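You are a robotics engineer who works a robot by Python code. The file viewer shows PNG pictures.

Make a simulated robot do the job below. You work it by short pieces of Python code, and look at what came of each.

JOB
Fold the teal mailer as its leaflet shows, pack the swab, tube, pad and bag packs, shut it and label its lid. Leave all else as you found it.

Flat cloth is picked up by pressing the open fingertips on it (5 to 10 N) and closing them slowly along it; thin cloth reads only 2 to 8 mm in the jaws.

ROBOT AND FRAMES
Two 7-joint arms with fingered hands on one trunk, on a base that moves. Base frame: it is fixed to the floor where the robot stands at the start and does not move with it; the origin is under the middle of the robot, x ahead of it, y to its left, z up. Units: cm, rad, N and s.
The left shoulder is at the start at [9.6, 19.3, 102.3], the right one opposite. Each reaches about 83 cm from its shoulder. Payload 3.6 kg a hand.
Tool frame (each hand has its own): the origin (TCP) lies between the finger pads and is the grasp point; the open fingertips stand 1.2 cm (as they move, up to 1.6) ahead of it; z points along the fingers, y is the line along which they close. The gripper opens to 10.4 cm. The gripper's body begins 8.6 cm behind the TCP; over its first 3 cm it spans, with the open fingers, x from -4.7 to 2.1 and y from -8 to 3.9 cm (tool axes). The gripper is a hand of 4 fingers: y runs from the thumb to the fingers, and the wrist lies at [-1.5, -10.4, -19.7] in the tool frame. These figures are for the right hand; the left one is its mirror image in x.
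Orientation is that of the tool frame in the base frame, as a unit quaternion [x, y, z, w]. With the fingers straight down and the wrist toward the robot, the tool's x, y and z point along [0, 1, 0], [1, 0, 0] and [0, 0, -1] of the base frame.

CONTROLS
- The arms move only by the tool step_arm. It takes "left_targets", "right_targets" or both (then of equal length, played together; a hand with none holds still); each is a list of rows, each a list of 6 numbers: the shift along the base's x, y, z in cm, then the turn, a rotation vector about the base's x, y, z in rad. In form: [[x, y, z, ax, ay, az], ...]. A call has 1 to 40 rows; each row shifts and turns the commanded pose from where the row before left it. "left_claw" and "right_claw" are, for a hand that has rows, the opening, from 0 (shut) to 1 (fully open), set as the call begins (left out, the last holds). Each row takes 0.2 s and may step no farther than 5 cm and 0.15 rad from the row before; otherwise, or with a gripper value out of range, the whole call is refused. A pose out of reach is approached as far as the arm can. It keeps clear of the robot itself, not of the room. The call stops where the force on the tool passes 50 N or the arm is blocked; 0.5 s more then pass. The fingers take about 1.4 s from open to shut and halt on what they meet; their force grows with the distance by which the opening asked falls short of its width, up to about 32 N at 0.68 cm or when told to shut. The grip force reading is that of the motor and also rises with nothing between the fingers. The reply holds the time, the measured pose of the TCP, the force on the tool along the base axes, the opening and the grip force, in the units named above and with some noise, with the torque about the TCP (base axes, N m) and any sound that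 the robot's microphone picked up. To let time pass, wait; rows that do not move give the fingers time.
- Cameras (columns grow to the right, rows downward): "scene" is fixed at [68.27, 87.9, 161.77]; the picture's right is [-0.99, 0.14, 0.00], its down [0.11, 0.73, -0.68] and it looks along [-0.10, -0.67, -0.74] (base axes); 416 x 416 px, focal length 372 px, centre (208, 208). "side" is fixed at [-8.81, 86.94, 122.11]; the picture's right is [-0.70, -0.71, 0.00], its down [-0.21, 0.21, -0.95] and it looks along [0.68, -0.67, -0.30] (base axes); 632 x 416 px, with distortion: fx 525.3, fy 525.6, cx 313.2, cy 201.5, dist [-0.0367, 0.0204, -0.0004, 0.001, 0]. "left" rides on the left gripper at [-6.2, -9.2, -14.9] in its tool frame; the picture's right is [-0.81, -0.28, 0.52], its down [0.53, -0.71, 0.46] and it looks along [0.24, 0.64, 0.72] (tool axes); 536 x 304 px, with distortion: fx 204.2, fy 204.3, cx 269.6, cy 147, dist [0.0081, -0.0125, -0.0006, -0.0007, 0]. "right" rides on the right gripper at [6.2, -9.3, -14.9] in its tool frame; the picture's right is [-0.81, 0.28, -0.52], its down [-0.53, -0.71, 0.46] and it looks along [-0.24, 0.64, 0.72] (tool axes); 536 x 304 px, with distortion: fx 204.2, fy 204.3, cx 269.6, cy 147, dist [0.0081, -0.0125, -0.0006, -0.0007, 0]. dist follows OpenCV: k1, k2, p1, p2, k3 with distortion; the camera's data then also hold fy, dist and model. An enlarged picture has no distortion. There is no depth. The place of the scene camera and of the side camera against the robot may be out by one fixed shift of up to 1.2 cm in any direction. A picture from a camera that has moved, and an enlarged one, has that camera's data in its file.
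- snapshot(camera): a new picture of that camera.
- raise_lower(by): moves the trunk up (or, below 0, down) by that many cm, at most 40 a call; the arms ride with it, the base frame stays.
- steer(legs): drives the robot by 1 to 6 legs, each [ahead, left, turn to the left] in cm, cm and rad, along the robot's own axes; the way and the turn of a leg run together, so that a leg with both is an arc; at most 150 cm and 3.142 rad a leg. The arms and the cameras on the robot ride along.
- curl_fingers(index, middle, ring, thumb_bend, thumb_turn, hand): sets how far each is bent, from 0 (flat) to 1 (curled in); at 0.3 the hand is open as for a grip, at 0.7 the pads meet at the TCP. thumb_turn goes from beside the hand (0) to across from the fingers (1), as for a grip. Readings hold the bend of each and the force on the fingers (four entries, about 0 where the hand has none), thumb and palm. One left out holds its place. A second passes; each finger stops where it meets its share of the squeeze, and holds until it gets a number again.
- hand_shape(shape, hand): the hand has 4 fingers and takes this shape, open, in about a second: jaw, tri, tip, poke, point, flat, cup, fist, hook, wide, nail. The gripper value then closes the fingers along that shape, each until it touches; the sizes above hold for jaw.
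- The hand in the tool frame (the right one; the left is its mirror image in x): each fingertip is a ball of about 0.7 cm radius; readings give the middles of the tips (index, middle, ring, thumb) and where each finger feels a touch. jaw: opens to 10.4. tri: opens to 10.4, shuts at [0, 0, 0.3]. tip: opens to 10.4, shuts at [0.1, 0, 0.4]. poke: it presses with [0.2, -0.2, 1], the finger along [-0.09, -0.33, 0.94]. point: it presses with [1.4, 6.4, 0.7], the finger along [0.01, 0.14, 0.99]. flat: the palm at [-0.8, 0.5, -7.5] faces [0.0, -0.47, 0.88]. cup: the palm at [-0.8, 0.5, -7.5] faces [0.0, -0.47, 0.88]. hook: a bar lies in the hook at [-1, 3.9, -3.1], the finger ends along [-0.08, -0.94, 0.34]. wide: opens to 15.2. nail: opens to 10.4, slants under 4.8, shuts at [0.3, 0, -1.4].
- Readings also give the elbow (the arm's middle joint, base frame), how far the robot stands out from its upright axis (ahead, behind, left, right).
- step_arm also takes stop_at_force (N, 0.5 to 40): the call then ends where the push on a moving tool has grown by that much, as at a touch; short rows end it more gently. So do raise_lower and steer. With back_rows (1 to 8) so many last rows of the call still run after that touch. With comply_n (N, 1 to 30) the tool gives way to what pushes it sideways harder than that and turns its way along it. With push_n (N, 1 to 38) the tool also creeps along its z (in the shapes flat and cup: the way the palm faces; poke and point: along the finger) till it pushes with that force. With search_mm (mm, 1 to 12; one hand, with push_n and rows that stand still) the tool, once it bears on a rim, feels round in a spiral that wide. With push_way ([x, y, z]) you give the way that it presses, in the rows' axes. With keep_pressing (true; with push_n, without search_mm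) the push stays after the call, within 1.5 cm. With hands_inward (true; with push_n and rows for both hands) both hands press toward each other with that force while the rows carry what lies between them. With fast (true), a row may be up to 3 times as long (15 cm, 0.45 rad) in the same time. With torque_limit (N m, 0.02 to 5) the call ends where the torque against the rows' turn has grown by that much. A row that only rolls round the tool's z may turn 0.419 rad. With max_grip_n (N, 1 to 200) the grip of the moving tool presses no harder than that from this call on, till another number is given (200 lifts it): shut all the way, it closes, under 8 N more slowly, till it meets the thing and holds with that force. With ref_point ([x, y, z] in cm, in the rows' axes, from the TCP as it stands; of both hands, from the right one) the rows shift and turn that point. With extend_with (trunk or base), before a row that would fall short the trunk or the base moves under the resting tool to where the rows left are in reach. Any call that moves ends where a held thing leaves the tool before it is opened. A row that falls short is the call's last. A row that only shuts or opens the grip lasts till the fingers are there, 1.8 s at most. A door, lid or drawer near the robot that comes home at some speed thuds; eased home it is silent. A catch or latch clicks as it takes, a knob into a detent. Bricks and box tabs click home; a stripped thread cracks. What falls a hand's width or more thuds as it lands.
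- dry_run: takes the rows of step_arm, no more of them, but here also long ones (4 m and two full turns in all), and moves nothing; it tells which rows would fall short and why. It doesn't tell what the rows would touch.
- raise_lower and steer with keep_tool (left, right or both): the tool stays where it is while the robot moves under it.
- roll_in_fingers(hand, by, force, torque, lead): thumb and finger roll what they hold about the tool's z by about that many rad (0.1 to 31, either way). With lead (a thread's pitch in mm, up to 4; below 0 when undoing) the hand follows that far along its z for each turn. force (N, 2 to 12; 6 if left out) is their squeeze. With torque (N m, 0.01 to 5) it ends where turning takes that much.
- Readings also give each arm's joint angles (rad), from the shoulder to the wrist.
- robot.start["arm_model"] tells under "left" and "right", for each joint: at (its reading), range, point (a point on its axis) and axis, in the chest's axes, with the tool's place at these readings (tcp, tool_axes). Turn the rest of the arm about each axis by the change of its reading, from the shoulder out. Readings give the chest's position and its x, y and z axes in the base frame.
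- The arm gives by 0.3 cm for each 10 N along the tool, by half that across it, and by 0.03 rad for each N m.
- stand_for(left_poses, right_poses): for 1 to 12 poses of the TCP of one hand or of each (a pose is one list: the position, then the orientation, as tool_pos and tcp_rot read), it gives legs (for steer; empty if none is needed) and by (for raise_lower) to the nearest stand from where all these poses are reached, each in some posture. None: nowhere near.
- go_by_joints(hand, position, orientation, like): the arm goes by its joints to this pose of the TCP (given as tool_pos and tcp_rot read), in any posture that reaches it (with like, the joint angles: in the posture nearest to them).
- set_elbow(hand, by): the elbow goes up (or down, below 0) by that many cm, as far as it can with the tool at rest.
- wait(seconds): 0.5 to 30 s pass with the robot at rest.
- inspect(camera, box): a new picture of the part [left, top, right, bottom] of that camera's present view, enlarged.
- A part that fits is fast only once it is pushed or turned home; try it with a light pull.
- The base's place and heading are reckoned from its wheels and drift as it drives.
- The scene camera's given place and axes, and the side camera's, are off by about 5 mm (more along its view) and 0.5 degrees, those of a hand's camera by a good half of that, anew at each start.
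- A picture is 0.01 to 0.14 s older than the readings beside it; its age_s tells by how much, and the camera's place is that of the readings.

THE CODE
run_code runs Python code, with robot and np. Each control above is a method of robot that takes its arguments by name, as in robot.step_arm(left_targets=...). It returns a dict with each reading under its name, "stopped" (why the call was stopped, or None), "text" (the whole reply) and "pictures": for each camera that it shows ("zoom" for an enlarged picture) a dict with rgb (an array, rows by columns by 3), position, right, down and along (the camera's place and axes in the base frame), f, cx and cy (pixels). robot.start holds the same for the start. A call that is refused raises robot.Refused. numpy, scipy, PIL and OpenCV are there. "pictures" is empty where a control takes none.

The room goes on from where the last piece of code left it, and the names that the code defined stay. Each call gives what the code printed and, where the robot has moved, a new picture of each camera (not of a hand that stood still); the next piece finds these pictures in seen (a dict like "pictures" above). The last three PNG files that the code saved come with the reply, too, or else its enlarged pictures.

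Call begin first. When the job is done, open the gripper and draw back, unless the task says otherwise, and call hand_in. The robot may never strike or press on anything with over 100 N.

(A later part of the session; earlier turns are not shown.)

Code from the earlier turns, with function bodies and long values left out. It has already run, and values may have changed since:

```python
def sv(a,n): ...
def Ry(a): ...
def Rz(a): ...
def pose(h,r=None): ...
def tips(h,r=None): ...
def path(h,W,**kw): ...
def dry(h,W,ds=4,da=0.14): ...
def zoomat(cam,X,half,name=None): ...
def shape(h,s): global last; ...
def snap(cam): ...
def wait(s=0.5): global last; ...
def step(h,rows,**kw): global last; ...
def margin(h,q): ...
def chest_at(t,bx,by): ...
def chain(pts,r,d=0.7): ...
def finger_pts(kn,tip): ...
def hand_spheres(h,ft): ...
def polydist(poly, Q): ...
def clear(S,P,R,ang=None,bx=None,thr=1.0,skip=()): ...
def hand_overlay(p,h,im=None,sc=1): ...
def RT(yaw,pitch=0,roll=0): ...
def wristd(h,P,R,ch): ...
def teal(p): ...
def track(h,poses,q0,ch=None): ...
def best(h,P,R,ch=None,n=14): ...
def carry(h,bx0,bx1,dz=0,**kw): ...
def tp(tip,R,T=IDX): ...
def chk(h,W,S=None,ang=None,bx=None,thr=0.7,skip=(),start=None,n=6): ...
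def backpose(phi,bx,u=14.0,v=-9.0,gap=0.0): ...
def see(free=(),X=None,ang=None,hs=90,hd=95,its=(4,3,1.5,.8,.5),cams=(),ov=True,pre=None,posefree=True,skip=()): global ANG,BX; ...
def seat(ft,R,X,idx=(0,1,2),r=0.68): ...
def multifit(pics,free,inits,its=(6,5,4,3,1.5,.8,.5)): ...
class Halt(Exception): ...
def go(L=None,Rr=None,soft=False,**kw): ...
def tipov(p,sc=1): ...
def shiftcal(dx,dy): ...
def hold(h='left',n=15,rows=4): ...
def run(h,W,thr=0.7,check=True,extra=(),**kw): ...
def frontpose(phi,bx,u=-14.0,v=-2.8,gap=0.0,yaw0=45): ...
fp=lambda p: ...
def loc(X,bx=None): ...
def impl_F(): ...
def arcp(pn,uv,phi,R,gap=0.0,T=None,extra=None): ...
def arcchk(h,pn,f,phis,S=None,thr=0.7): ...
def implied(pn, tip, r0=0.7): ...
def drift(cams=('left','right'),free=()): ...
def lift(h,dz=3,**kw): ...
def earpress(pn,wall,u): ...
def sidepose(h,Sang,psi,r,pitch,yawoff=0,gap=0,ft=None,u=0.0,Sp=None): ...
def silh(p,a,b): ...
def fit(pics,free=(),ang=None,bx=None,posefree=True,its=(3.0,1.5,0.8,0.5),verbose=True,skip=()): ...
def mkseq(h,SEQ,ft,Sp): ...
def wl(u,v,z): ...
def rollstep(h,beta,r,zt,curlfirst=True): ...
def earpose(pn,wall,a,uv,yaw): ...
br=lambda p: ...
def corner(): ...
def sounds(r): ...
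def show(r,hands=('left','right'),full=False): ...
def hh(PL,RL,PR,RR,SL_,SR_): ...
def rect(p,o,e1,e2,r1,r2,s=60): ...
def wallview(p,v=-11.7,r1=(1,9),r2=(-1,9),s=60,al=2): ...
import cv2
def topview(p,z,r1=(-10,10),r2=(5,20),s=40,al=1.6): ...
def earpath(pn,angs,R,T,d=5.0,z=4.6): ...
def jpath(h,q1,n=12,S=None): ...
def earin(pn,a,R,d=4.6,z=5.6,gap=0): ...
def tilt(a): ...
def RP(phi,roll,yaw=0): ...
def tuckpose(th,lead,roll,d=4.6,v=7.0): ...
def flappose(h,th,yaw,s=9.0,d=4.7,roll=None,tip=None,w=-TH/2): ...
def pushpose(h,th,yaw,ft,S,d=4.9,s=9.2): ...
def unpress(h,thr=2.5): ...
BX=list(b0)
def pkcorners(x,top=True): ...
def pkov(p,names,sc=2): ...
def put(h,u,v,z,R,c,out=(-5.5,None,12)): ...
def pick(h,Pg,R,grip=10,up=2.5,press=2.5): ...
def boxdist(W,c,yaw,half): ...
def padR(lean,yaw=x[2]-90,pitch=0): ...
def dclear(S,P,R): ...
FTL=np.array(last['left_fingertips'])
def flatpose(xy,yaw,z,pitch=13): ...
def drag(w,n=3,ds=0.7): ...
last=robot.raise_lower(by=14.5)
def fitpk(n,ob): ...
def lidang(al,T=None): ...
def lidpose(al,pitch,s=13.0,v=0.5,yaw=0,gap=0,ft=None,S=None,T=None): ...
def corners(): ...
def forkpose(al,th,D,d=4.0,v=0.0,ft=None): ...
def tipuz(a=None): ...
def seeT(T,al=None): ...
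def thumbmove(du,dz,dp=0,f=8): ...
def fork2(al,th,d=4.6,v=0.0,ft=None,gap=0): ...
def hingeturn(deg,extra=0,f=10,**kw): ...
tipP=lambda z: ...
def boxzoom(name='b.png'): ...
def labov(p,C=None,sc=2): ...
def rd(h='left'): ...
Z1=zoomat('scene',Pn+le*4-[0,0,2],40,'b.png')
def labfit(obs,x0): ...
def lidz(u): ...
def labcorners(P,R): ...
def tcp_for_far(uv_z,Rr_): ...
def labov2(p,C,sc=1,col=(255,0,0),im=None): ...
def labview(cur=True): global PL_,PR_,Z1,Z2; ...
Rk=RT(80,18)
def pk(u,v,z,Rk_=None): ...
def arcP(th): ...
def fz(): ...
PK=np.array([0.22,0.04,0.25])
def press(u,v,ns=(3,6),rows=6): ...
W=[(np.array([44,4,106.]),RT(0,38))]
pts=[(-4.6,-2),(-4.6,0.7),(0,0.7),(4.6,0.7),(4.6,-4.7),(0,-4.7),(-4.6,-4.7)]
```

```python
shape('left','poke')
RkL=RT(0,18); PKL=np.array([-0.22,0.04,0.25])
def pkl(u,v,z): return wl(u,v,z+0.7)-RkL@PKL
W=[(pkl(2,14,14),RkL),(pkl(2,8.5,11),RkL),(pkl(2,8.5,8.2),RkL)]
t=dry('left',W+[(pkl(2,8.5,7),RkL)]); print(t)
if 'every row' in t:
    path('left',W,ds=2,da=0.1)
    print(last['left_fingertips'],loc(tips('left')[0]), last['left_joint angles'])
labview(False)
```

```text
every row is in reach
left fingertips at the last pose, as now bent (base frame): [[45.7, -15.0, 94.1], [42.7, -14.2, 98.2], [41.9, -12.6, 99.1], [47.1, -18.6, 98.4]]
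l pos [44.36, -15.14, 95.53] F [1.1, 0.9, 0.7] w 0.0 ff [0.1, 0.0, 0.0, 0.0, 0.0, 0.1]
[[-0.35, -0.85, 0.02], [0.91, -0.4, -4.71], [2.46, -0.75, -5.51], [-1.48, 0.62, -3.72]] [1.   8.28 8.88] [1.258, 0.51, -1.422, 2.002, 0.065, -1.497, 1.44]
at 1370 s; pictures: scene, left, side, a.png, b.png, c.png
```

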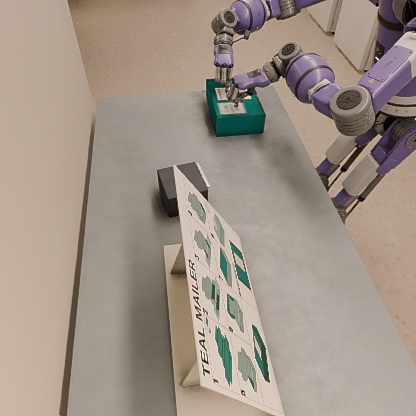

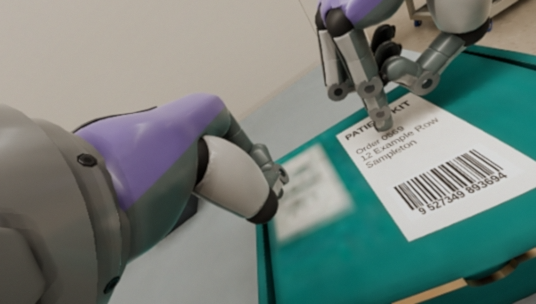

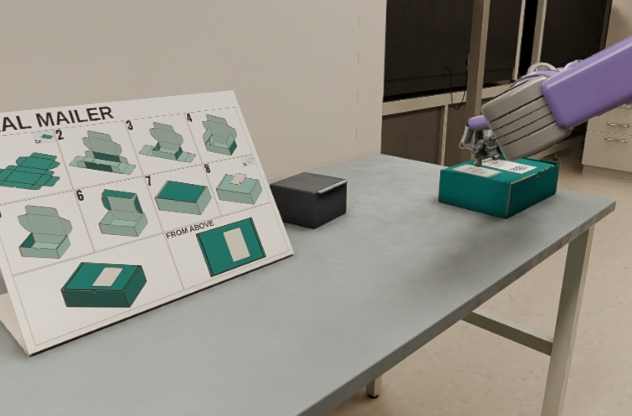

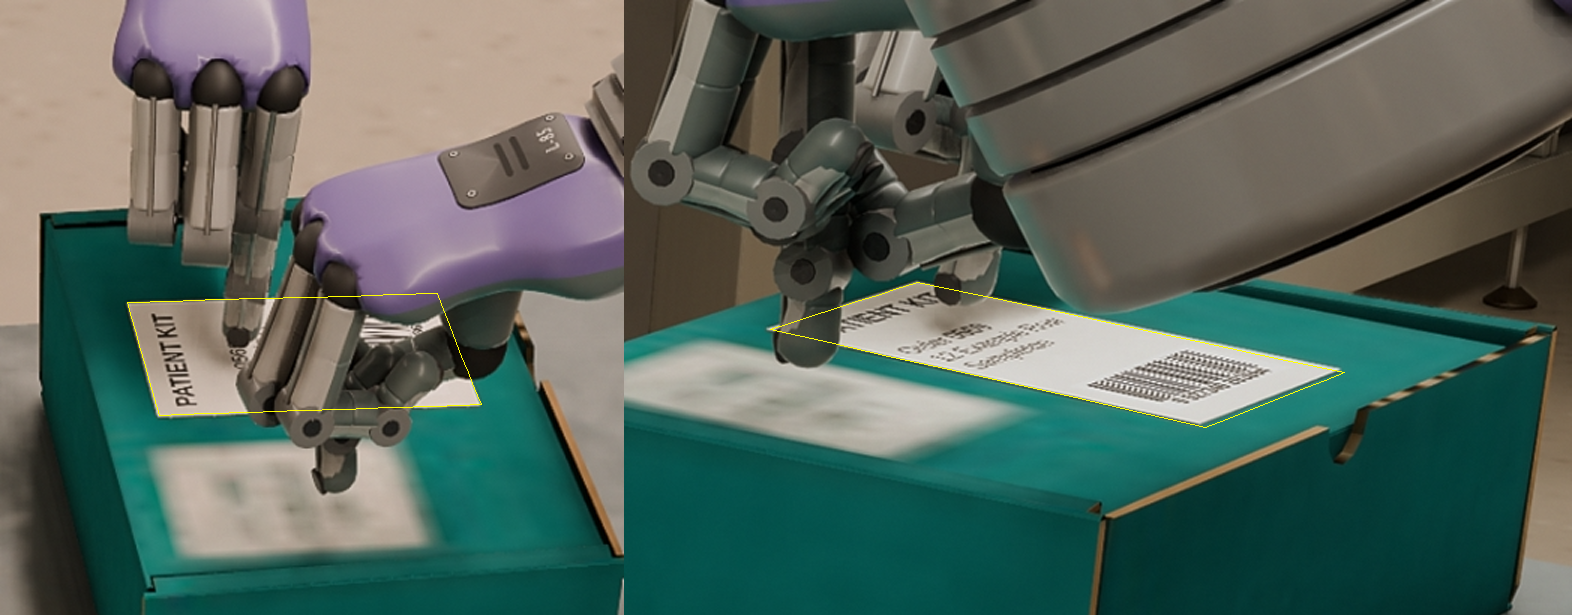

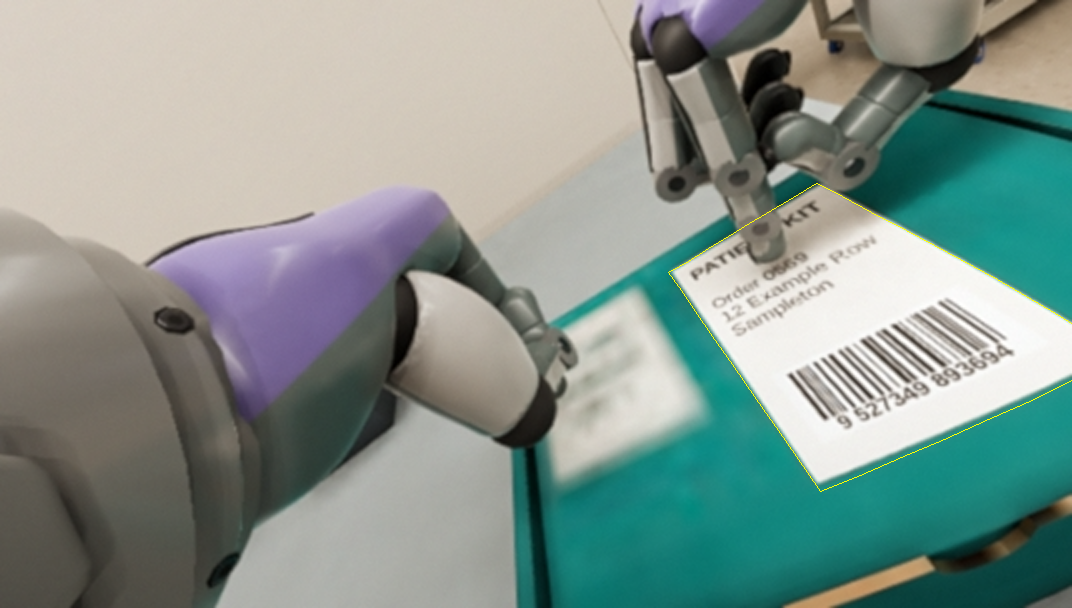

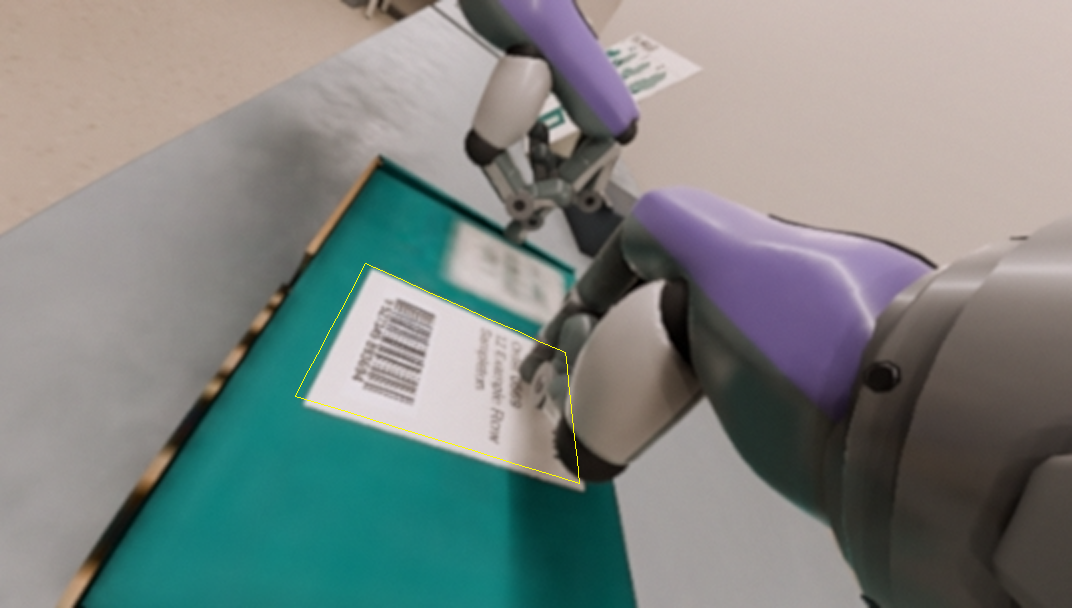

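```python
step('left',[[0,0,-0.3,0,0,0]]*3,stop_at_force=3)
for i in range(3):
    step('left',[[0]*6]*6,push_n=7,push_way=[0,0,-1],keep_pressing=True)
    print(last['left_wrist_force'],last['left_finger forces'],loc(tips('left')[0]).round(2))
    if last['left_wrist_force'][2]>5: break
path('right',[(pk(2.3,-2,lidz(2.3)+0.1),Rk)],ds=0.3,stop_at_force=3,quiet=True)
step('right',[[0]*6]*8,push_n=2.5,push_way=[0,0,-1]); print(fz())
A0=snap('left'); B0=zoomat('side',wl(0,-2,9),34)
d=Rz(BX[2])@np.array([-0.15,0,-0.005])
for i in range(2):
    step('right',[list(d)+[0,0,0]]*5,push_n=2.5,push_way=[0,0,-1]); print(fz(),last['left_wrist_force'])
A1=snap('left'); B1=zoomat('side',wl(0,-2,9),34)
up=lambda p,s:cv2.resize(p['rgb'],None,fx=s,fy=s,interpolation=cv2.INTER_CUBIC)
sv(np.hstack([up(A0,3)[150:,750:],up(A1,3)[150:,750:]]),'a.png')
sv(np.hstack([B0['rgb'],B1['rgb']]),'b.png')
sv(cv2.convertScaleAbs(cv2.absdiff(B0['rgb'],B1['rgb']),alpha=3),'c.png')
```

```text
[-2.9, 1.4, 8.1] [7.9, 0.0, 0.0, 0.1, 0.1, 0.0] [1.07 8.45 7.74]
([-1.4, 1.8, 4.0], 3.7, array([ 2.28, -1.99,  7.73]), None, [])
([0.9, -0.5, 3.0], 2.9, array([ 1.56, -2.01,  7.7 ]), None, []) [-3.9, 0.5, 6.1]
([-0.1, 1.2, 0.3], 1.1, array([ 0.73, -2.1 ,  7.64]), None, []) [-2.5, 0.4, 6.6]
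at 1379 s; pictures: scene, right, left, side, a.png, b.png, c.png
```

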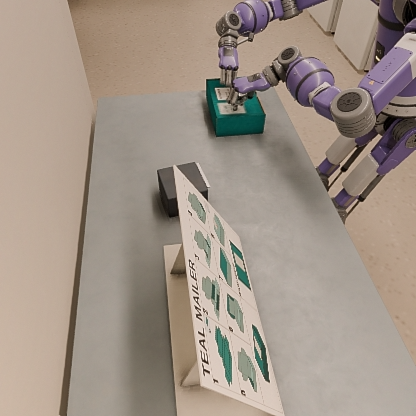

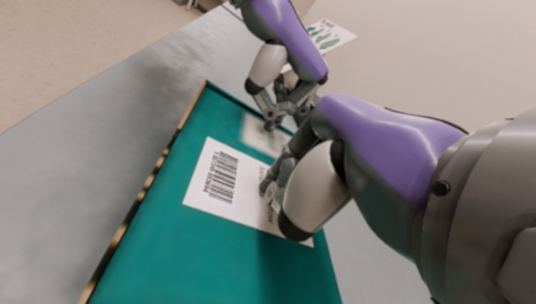

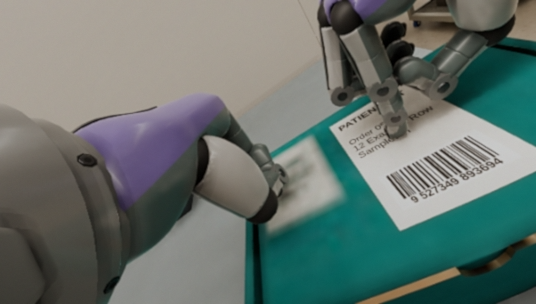

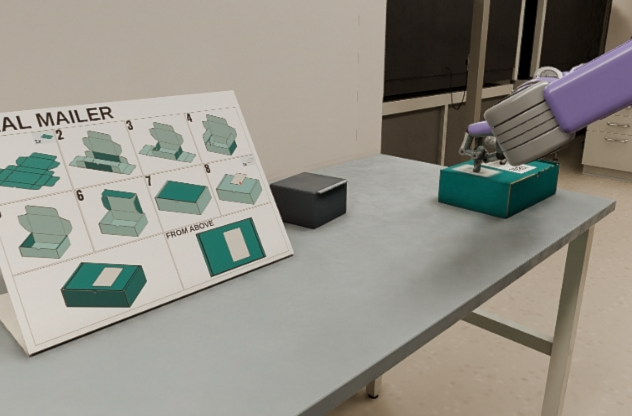

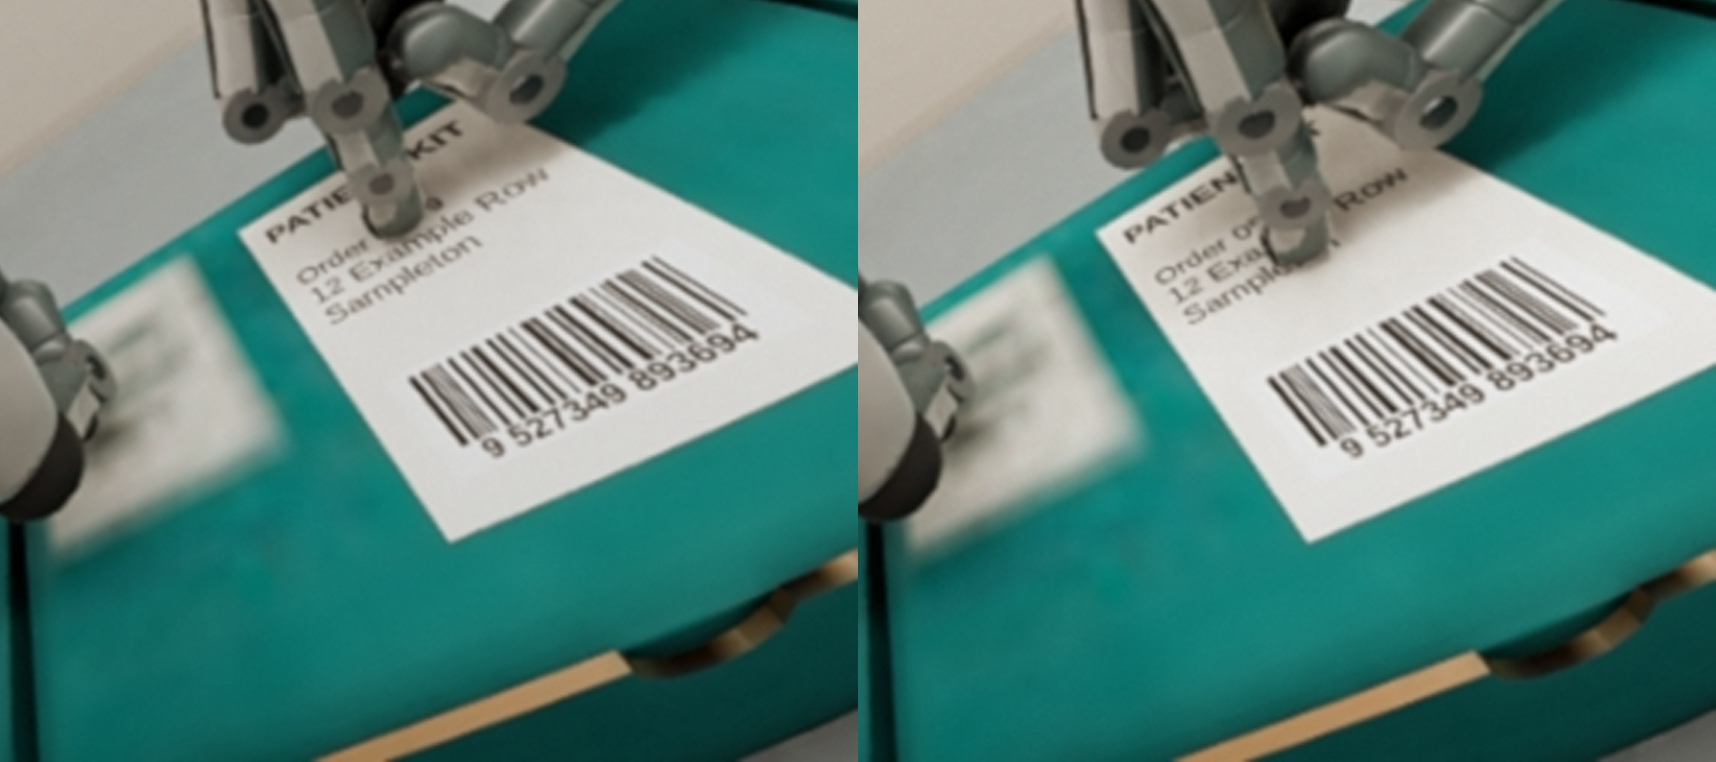

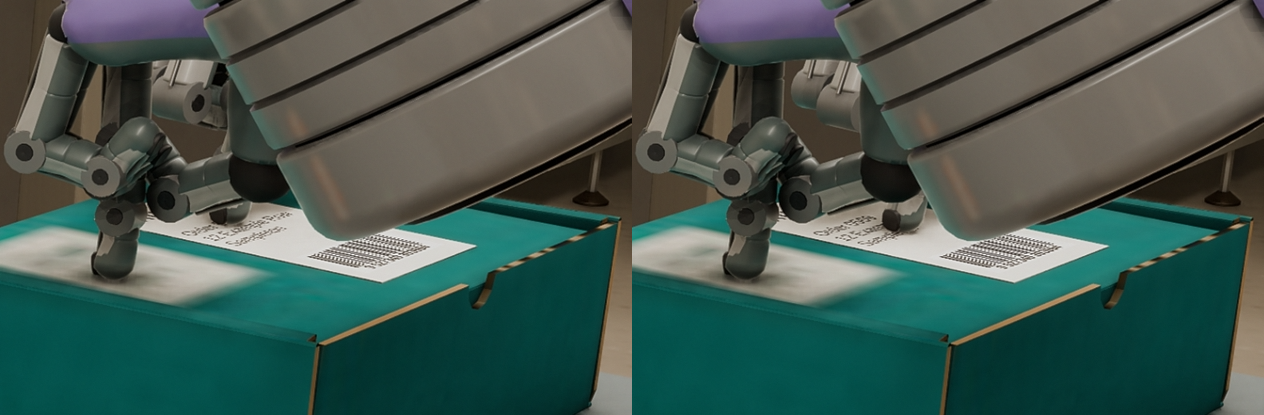

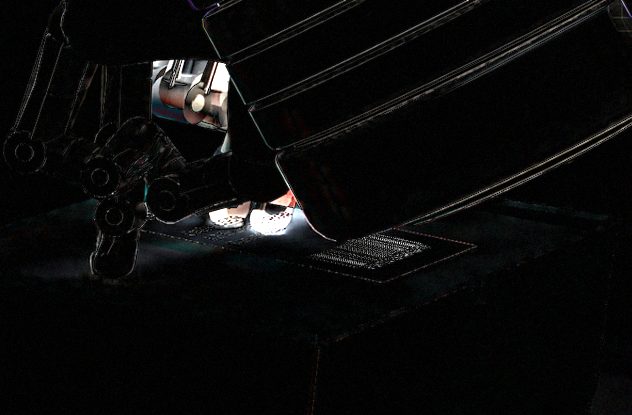

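```python
def rub(u,v,n=4,ds=0.35):
    c=loc(pose('right')[0]+pose('right')[1]@PK)
    dl=np.array([u-c[0],v-c[1],(u-c[0])*0.0375]); k=max(2,int(np.ceil(np.linalg.norm(dl)/ds)))
    d=Rz(BX[2])@dl/k
    step('right',[list(d)+[0,0,0]]*k,push_n=n,push_way=[0,0,-1]); print((u,v),fz(),last['left_wrist_force'])
    if last['stopped']: raise Halt('stopped')
for u,v in [(-4.6,-2),(-4.6,-4.5),(4.6,-4.5)]: rub(u,v)
A2=snap('left'); B2=zoomat('side',wl(0,-2,9),34)
sv(np.hstack([up(A0,3)[150:,750:],up(A2,3)[150:,750:]]),'a.png')
sv(np.hstack([B0['rgb'],B2['rgb']]),'b.png')
sv(cv2.convertScaleAbs(cv2.absdiff(B0['rgb'],B2['rgb']),alpha=3),'c.png')
```

```text
(-4.6, -2) ([1.3, -0.3, 2.9], 3.4, array([-4.62, -2.06,  7.54]), None, []) [-2.9, 0.4, 6.9]
(-4.6, -4.5) ([-1.2, 1.1, 6.5], 6.1, array([-4.81, -4.26,  7.54]), None, []) [-2.0, -0.8, 5.4]
(4.6, -4.5) ([0.0, 0.6, 2.7], 2.7, array([ 4.55, -4.52,  7.75]), None, []) [-1.7, -0.5, 6.7]
at 1390 s; pictures: scene, right, side, a.png, b.png, c.png
```

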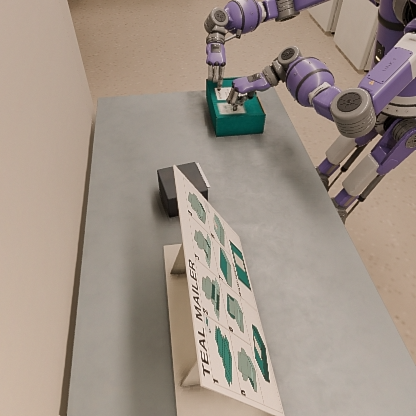

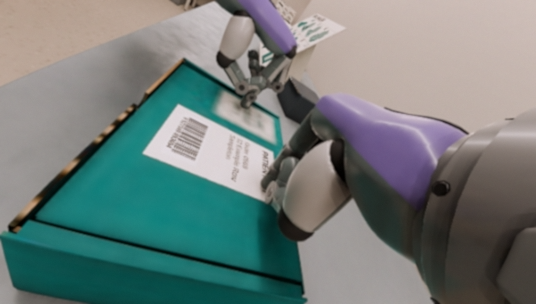

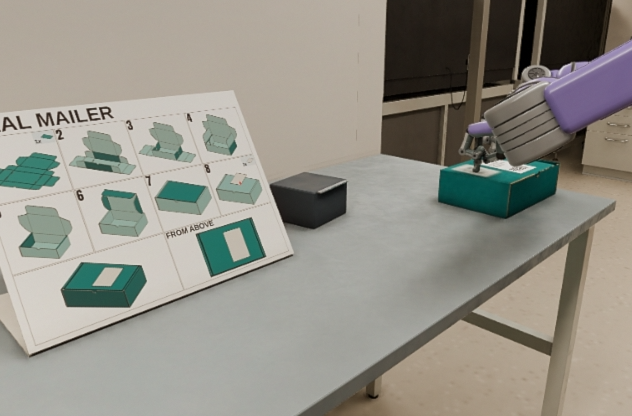

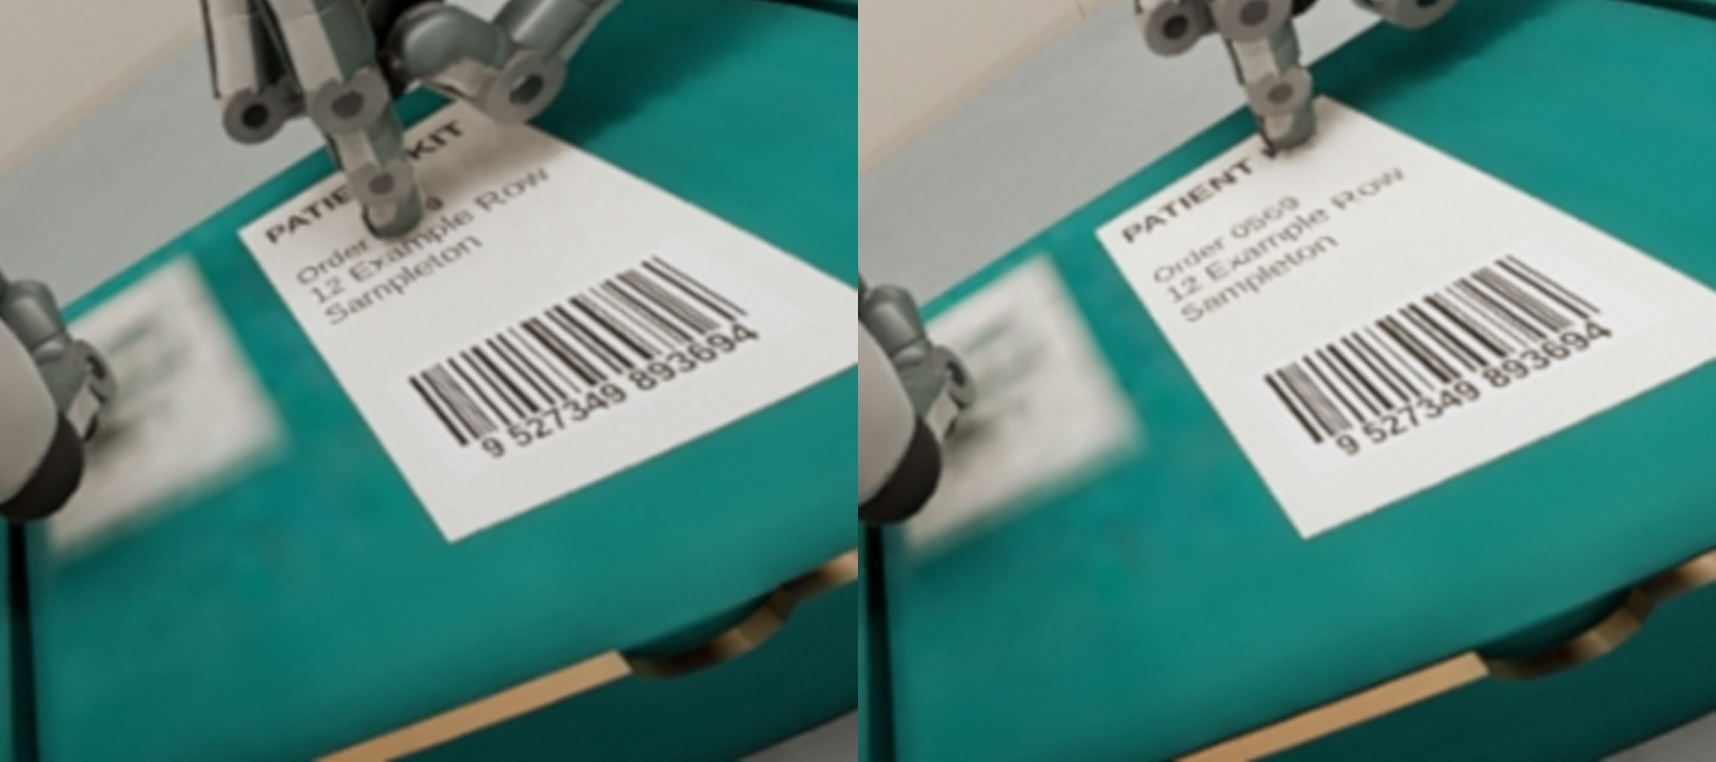

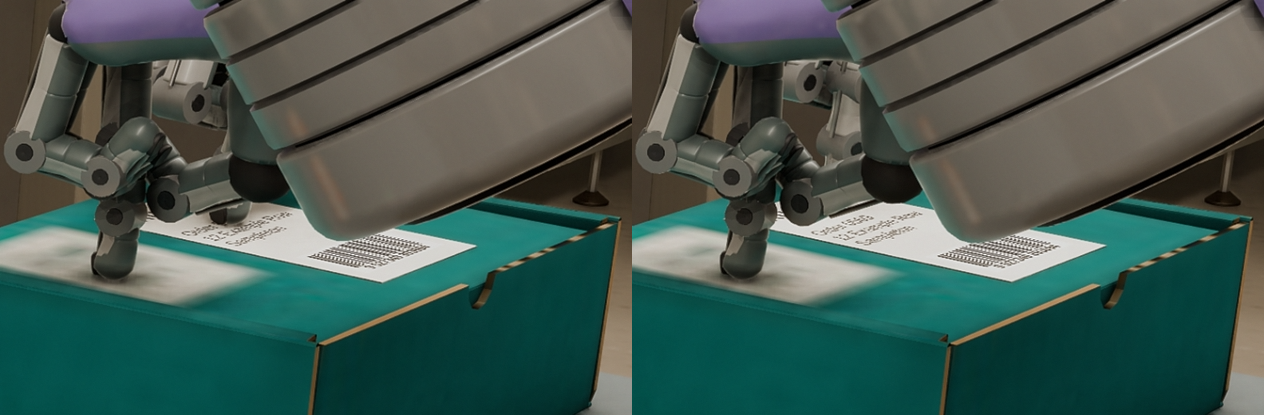

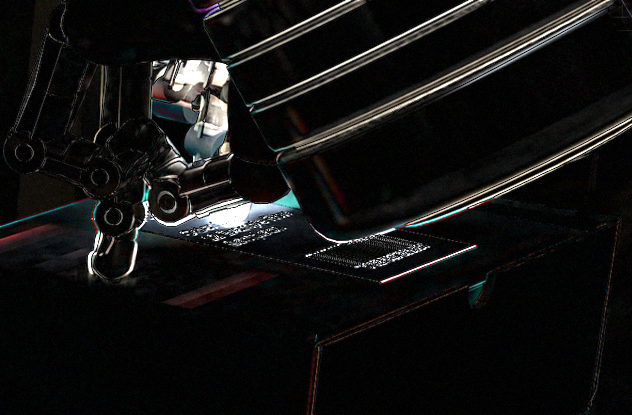

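```python
step('right',[[0,0,0.3,0,0,0]]*4)
print(FTL)
FTR=np.array(FTL)*[-1,1,1]
Rf=RT(88,13)
for t in FTR: print((Rf@(t-FTR[1])).round(2))
def pf(u,v,z): return wl(u,v,z+0.7)-Rf@FTR[1]
Pw=pf(2,-6,13); print(loc(Pw))
W=[(pose('right')[0]+[0,-2,4],Rk),(Pw+[0,0,2],Rf)]
t=dry('right',W+[(pf(2,-2.5,7.2),Rf),(pf(-2,-2.5,7.0),Rf)]); print(t)
if 'every row' in t:
    path('right',W,ds=2,da=0.1)
    shape('right','flat'); wait(1.0) if True else None
    print(last['right_fingertips']); print([loc(t).round(2) for t in tips('right')], last['left_wrist_force'])
```

```text
[[-1.19  9.63 -2.4 ]
 [ 1.01 10.55 -2.02]
 [ 3.26  9.64 -2.41]
 [-4.03  5.58 -4.74]]
[-2.23 -0.9   0.16]
[0. 0. 0.]
[ 2.21 -1.05  0.18]
[-5.23 -5.28  1.53]
[  0.78 -15.8    9.36]
every row is in reach
right fingertips at the last pose, as now bent (base frame): [[38.9, -35.9, 89.5], [40.0, -37.4, 94.3], [41.6, -37.9, 95.0], [38.5, -37.1, 93.7]]
r pos [43.06, -39.35, 97.81] F [-0.1, 0.2, -0.7] w 0.0 ff [0.1, 0.0, 0.0, 0.0, 0.0, 0.0]
[[1.15, 9.3, -1.94], [-1.12, 10.65, -1.95], [-3.37, 9.84, -2.45], [4.15, 5.71, -4.69]]
[array([-0.09, -6.93, 15.48]), array([ 2.21, -5.67, 15.8 ]), array([ 4.44, -6.63, 16.1 ]), array([ -3.19, -10.98,  17.33])] [-2.4, 0.8, 6.6]
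at 1395 s; pictures: scene, right, side
```

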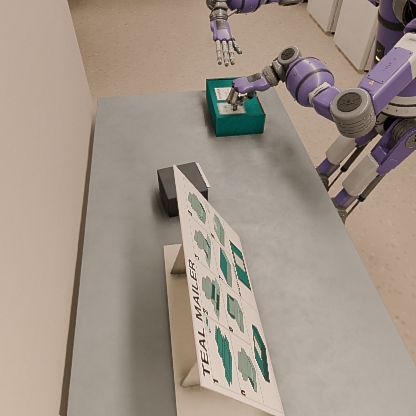

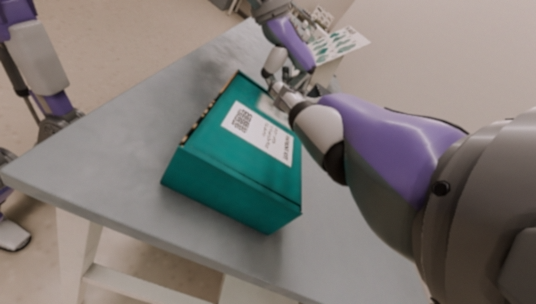

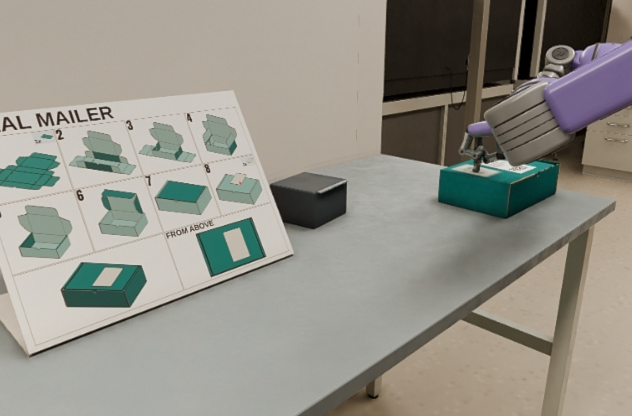

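```python
Pr,_=pose('right'); ti=loc(tips('right')[0])
def goto_idx(u,v,z): return Pr+Rz(BX[2])@(np.array([u,v,z+0.7])-ti)
path('right',[(goto_idx(-0.6,-2.6,10.5),Rf)],ds=1.5,quiet=True)
path('right',[(goto_idx(-0.6,-2.6,7.3),Rf)],ds=0.4,stop_at_force=2.5,quiet=True)
def fz2(): return last['right_wrist_force'], last['right_finger forces'], [loc(t).round(2).tolist() for t in tips('right')[:3]], last['stopped'], last['left_wrist_force']
print(fz2())
step('right',[[0]*6]*8,push_n=3,push_way=[0,0,-1]); print(fz2())
print([l for l in last['text'].split('\n') if 'right_touch' in l], last['right_fingertips'])
A3=snap('left'); B3=zoomat('side',wl(0,-2,9),34)
d=Rz(BX[2])@np.array([-0.15,0,-0.005])
for i in range(2):
    step('right',[list(d)+[0,0,0]]*5,push_n=3,push_way=[0,0,-1]); print(fz2())
A4=snap('left'); B4=zoomat('side',wl(0,-2,9),34)
sv(np.hstack([up(A3,3)[150:,750:],up(A4,3)[150:,750:]]),'a.png')
sv(np.hstack([B3['rgb'],B4['rgb']]),'b.png')
sv(cv2.convertScaleAbs(cv2.absdiff(B3['rgb'],B4['rgb']),alpha=3),'c.png')
```

```text
([-0.5, -0.2, -0.2], [0.1, 0.1, 0.0, 0.0, 0.1, 0.0], [[-0.52, -2.74, 8.13], [1.73, -1.39, 8.35], [3.96, -2.34, 8.65]], None, [-3.2, -0.3, 7.8])
([0.5, -1.2, 0.5], [0.0, 0.9, 0.2, 0.0, 0.0, 0.0], [[-0.56, -2.63, 7.95], [1.68, -1.52, 7.62], [3.97, -2.47, 7.8]], None, [-2.0, -0.1, 7.3])
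['right_touch: [-, [-1.06, 10.65, -1.6], -, -]'] [[1.16, 9.65, -2.65], [-1.06, 10.68, -2.06], [-3.37, 9.84, -2.45], [3.99, 5.75, -4.65]]
([0.9, 0.3, 2.5], [0.1, 2.4, 0.3, 0.0, 0.0, 0.0], [[-1.25, -2.46, 7.64], [1.06, -1.39, 7.6], [3.35, -2.36, 7.78]], None, [-1.5, 0.4, 7.3])
([2.3, 0.0, 4.8], [0.0, 3.8, 0.0, 0.1, 0.1, 0.0], [[-2.02, -2.52, 7.68], [0.29, -1.41, 7.54], [2.58, -2.42, 7.82]], None, [-1.3, -0.1, 6.5])
at 1404 s; pictures: scene, right, side, a.png, b.png, c.png
```

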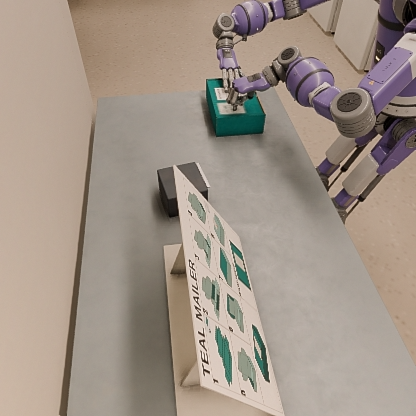

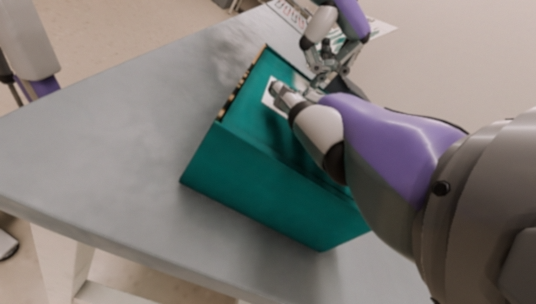

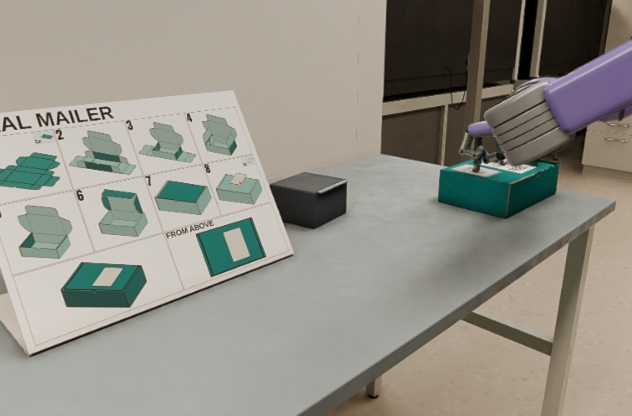

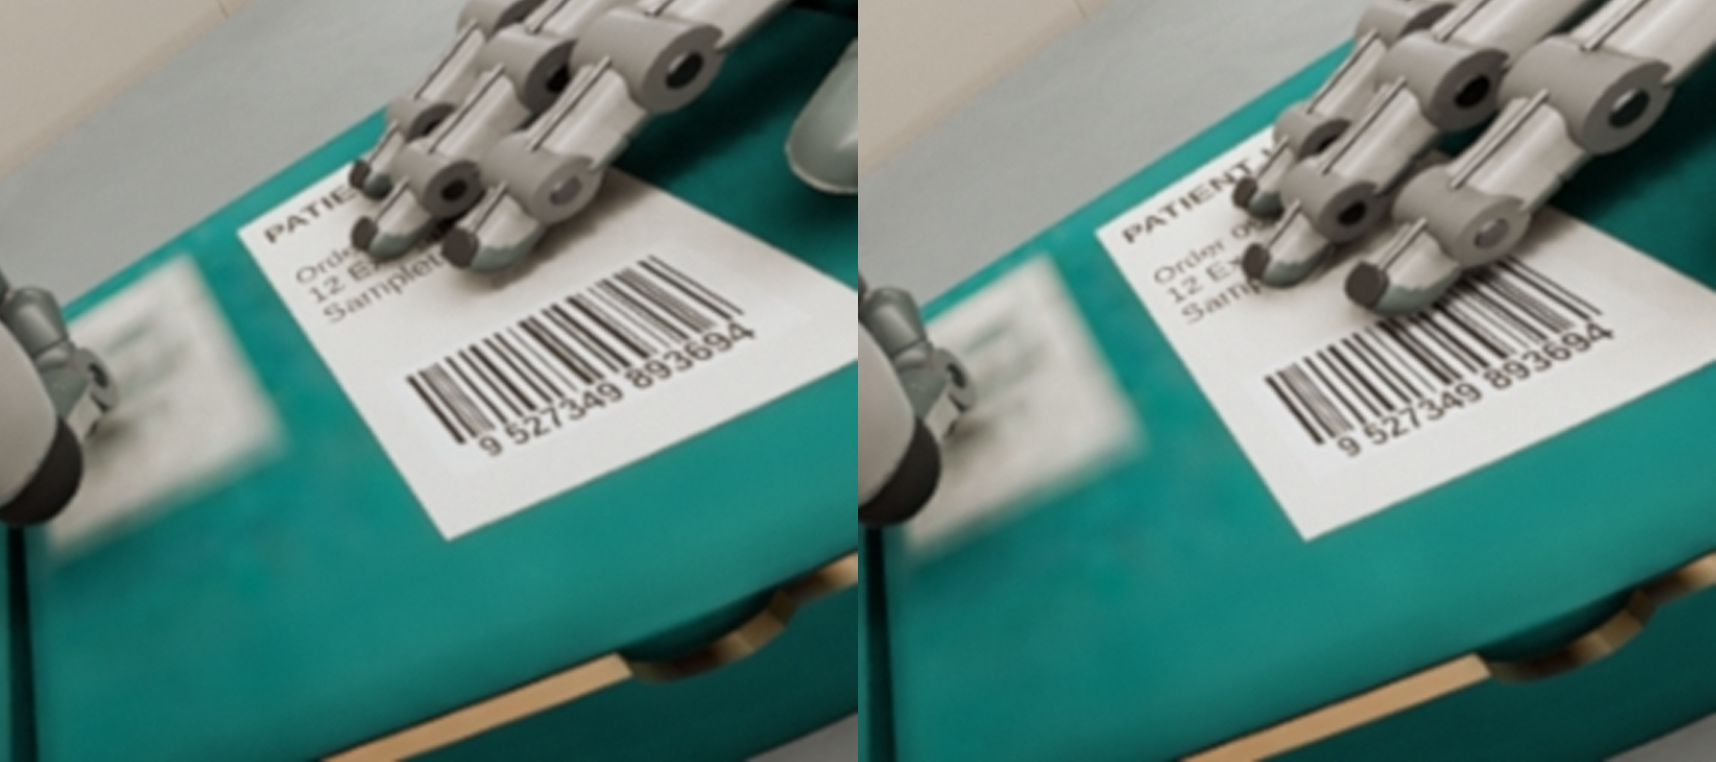

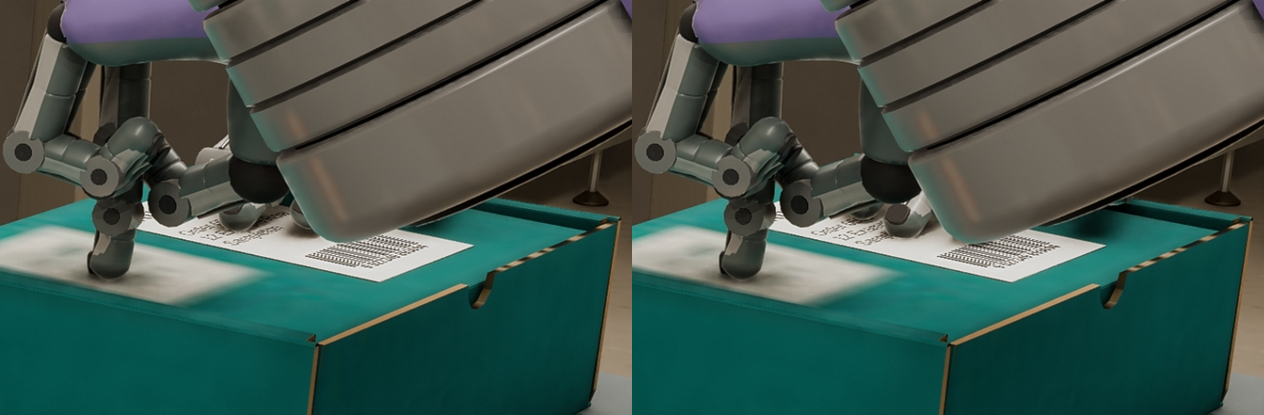

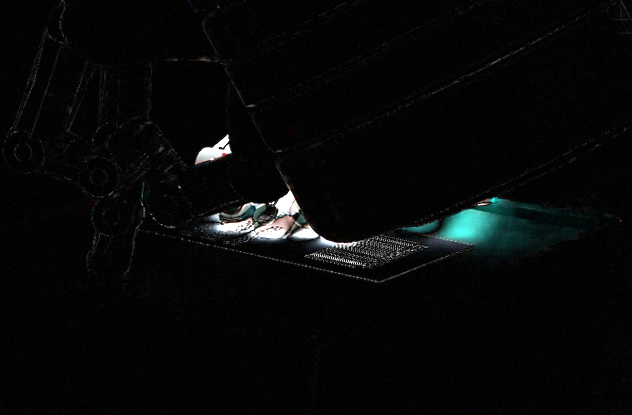

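```python
step('right',[[0,0,0.3,0,0,0]]*4)
step('left',[[0,0,0.25,0,0,0]]*6)
print(last['left_wrist_force'],last['right_wrist_force'])
A5=snap('left')
Pl,Rl_=pose('left'); Pr,Rr_=pose('right')
WR=[(Pr+[0,-1,5],Rr_),(Pr+[0,-10,12],Rr_)]
WL=[(Pl+[0,1,5],Rl_),(np.array([44,8,110.]),RT(0,25))]
print(dry('right',WR)); print(dry('left',WL))
path('right',WR,ds=2,quiet=True); path('left',WL,ds=2,quiet=True)
sv(up(A5,2),'a.png')
boxzoom('b.png')
Z1=zoomat('scene',wl(0,0,7),36)
sv(topview(Z1,7.1,(-10,10),(-14,14),28,al=1.0),'c.png')
```

```text
[0.3, 0.3, 0.5] [0.7, 0.1, 0.0]
every row is in reach
right fingertips at the last pose, as now bent (base frame): [[40.4, -36.3, 107.0], [42.6, -35.3, 106.7], [44.9, -36.2, 107.0], [37.4, -40.5, 108.3]]
every row is in reach
left fingertips at the last pose, as now bent (base frame): [[44.1, 7.9, 109.6], [41.7, 9.0, 114.0], [41.0, 10.6, 114.6], [42.3, 7.4, 113.5]]
at 1413 s; pictures: scene, right, left, side, a.png, b.png, c.png
```

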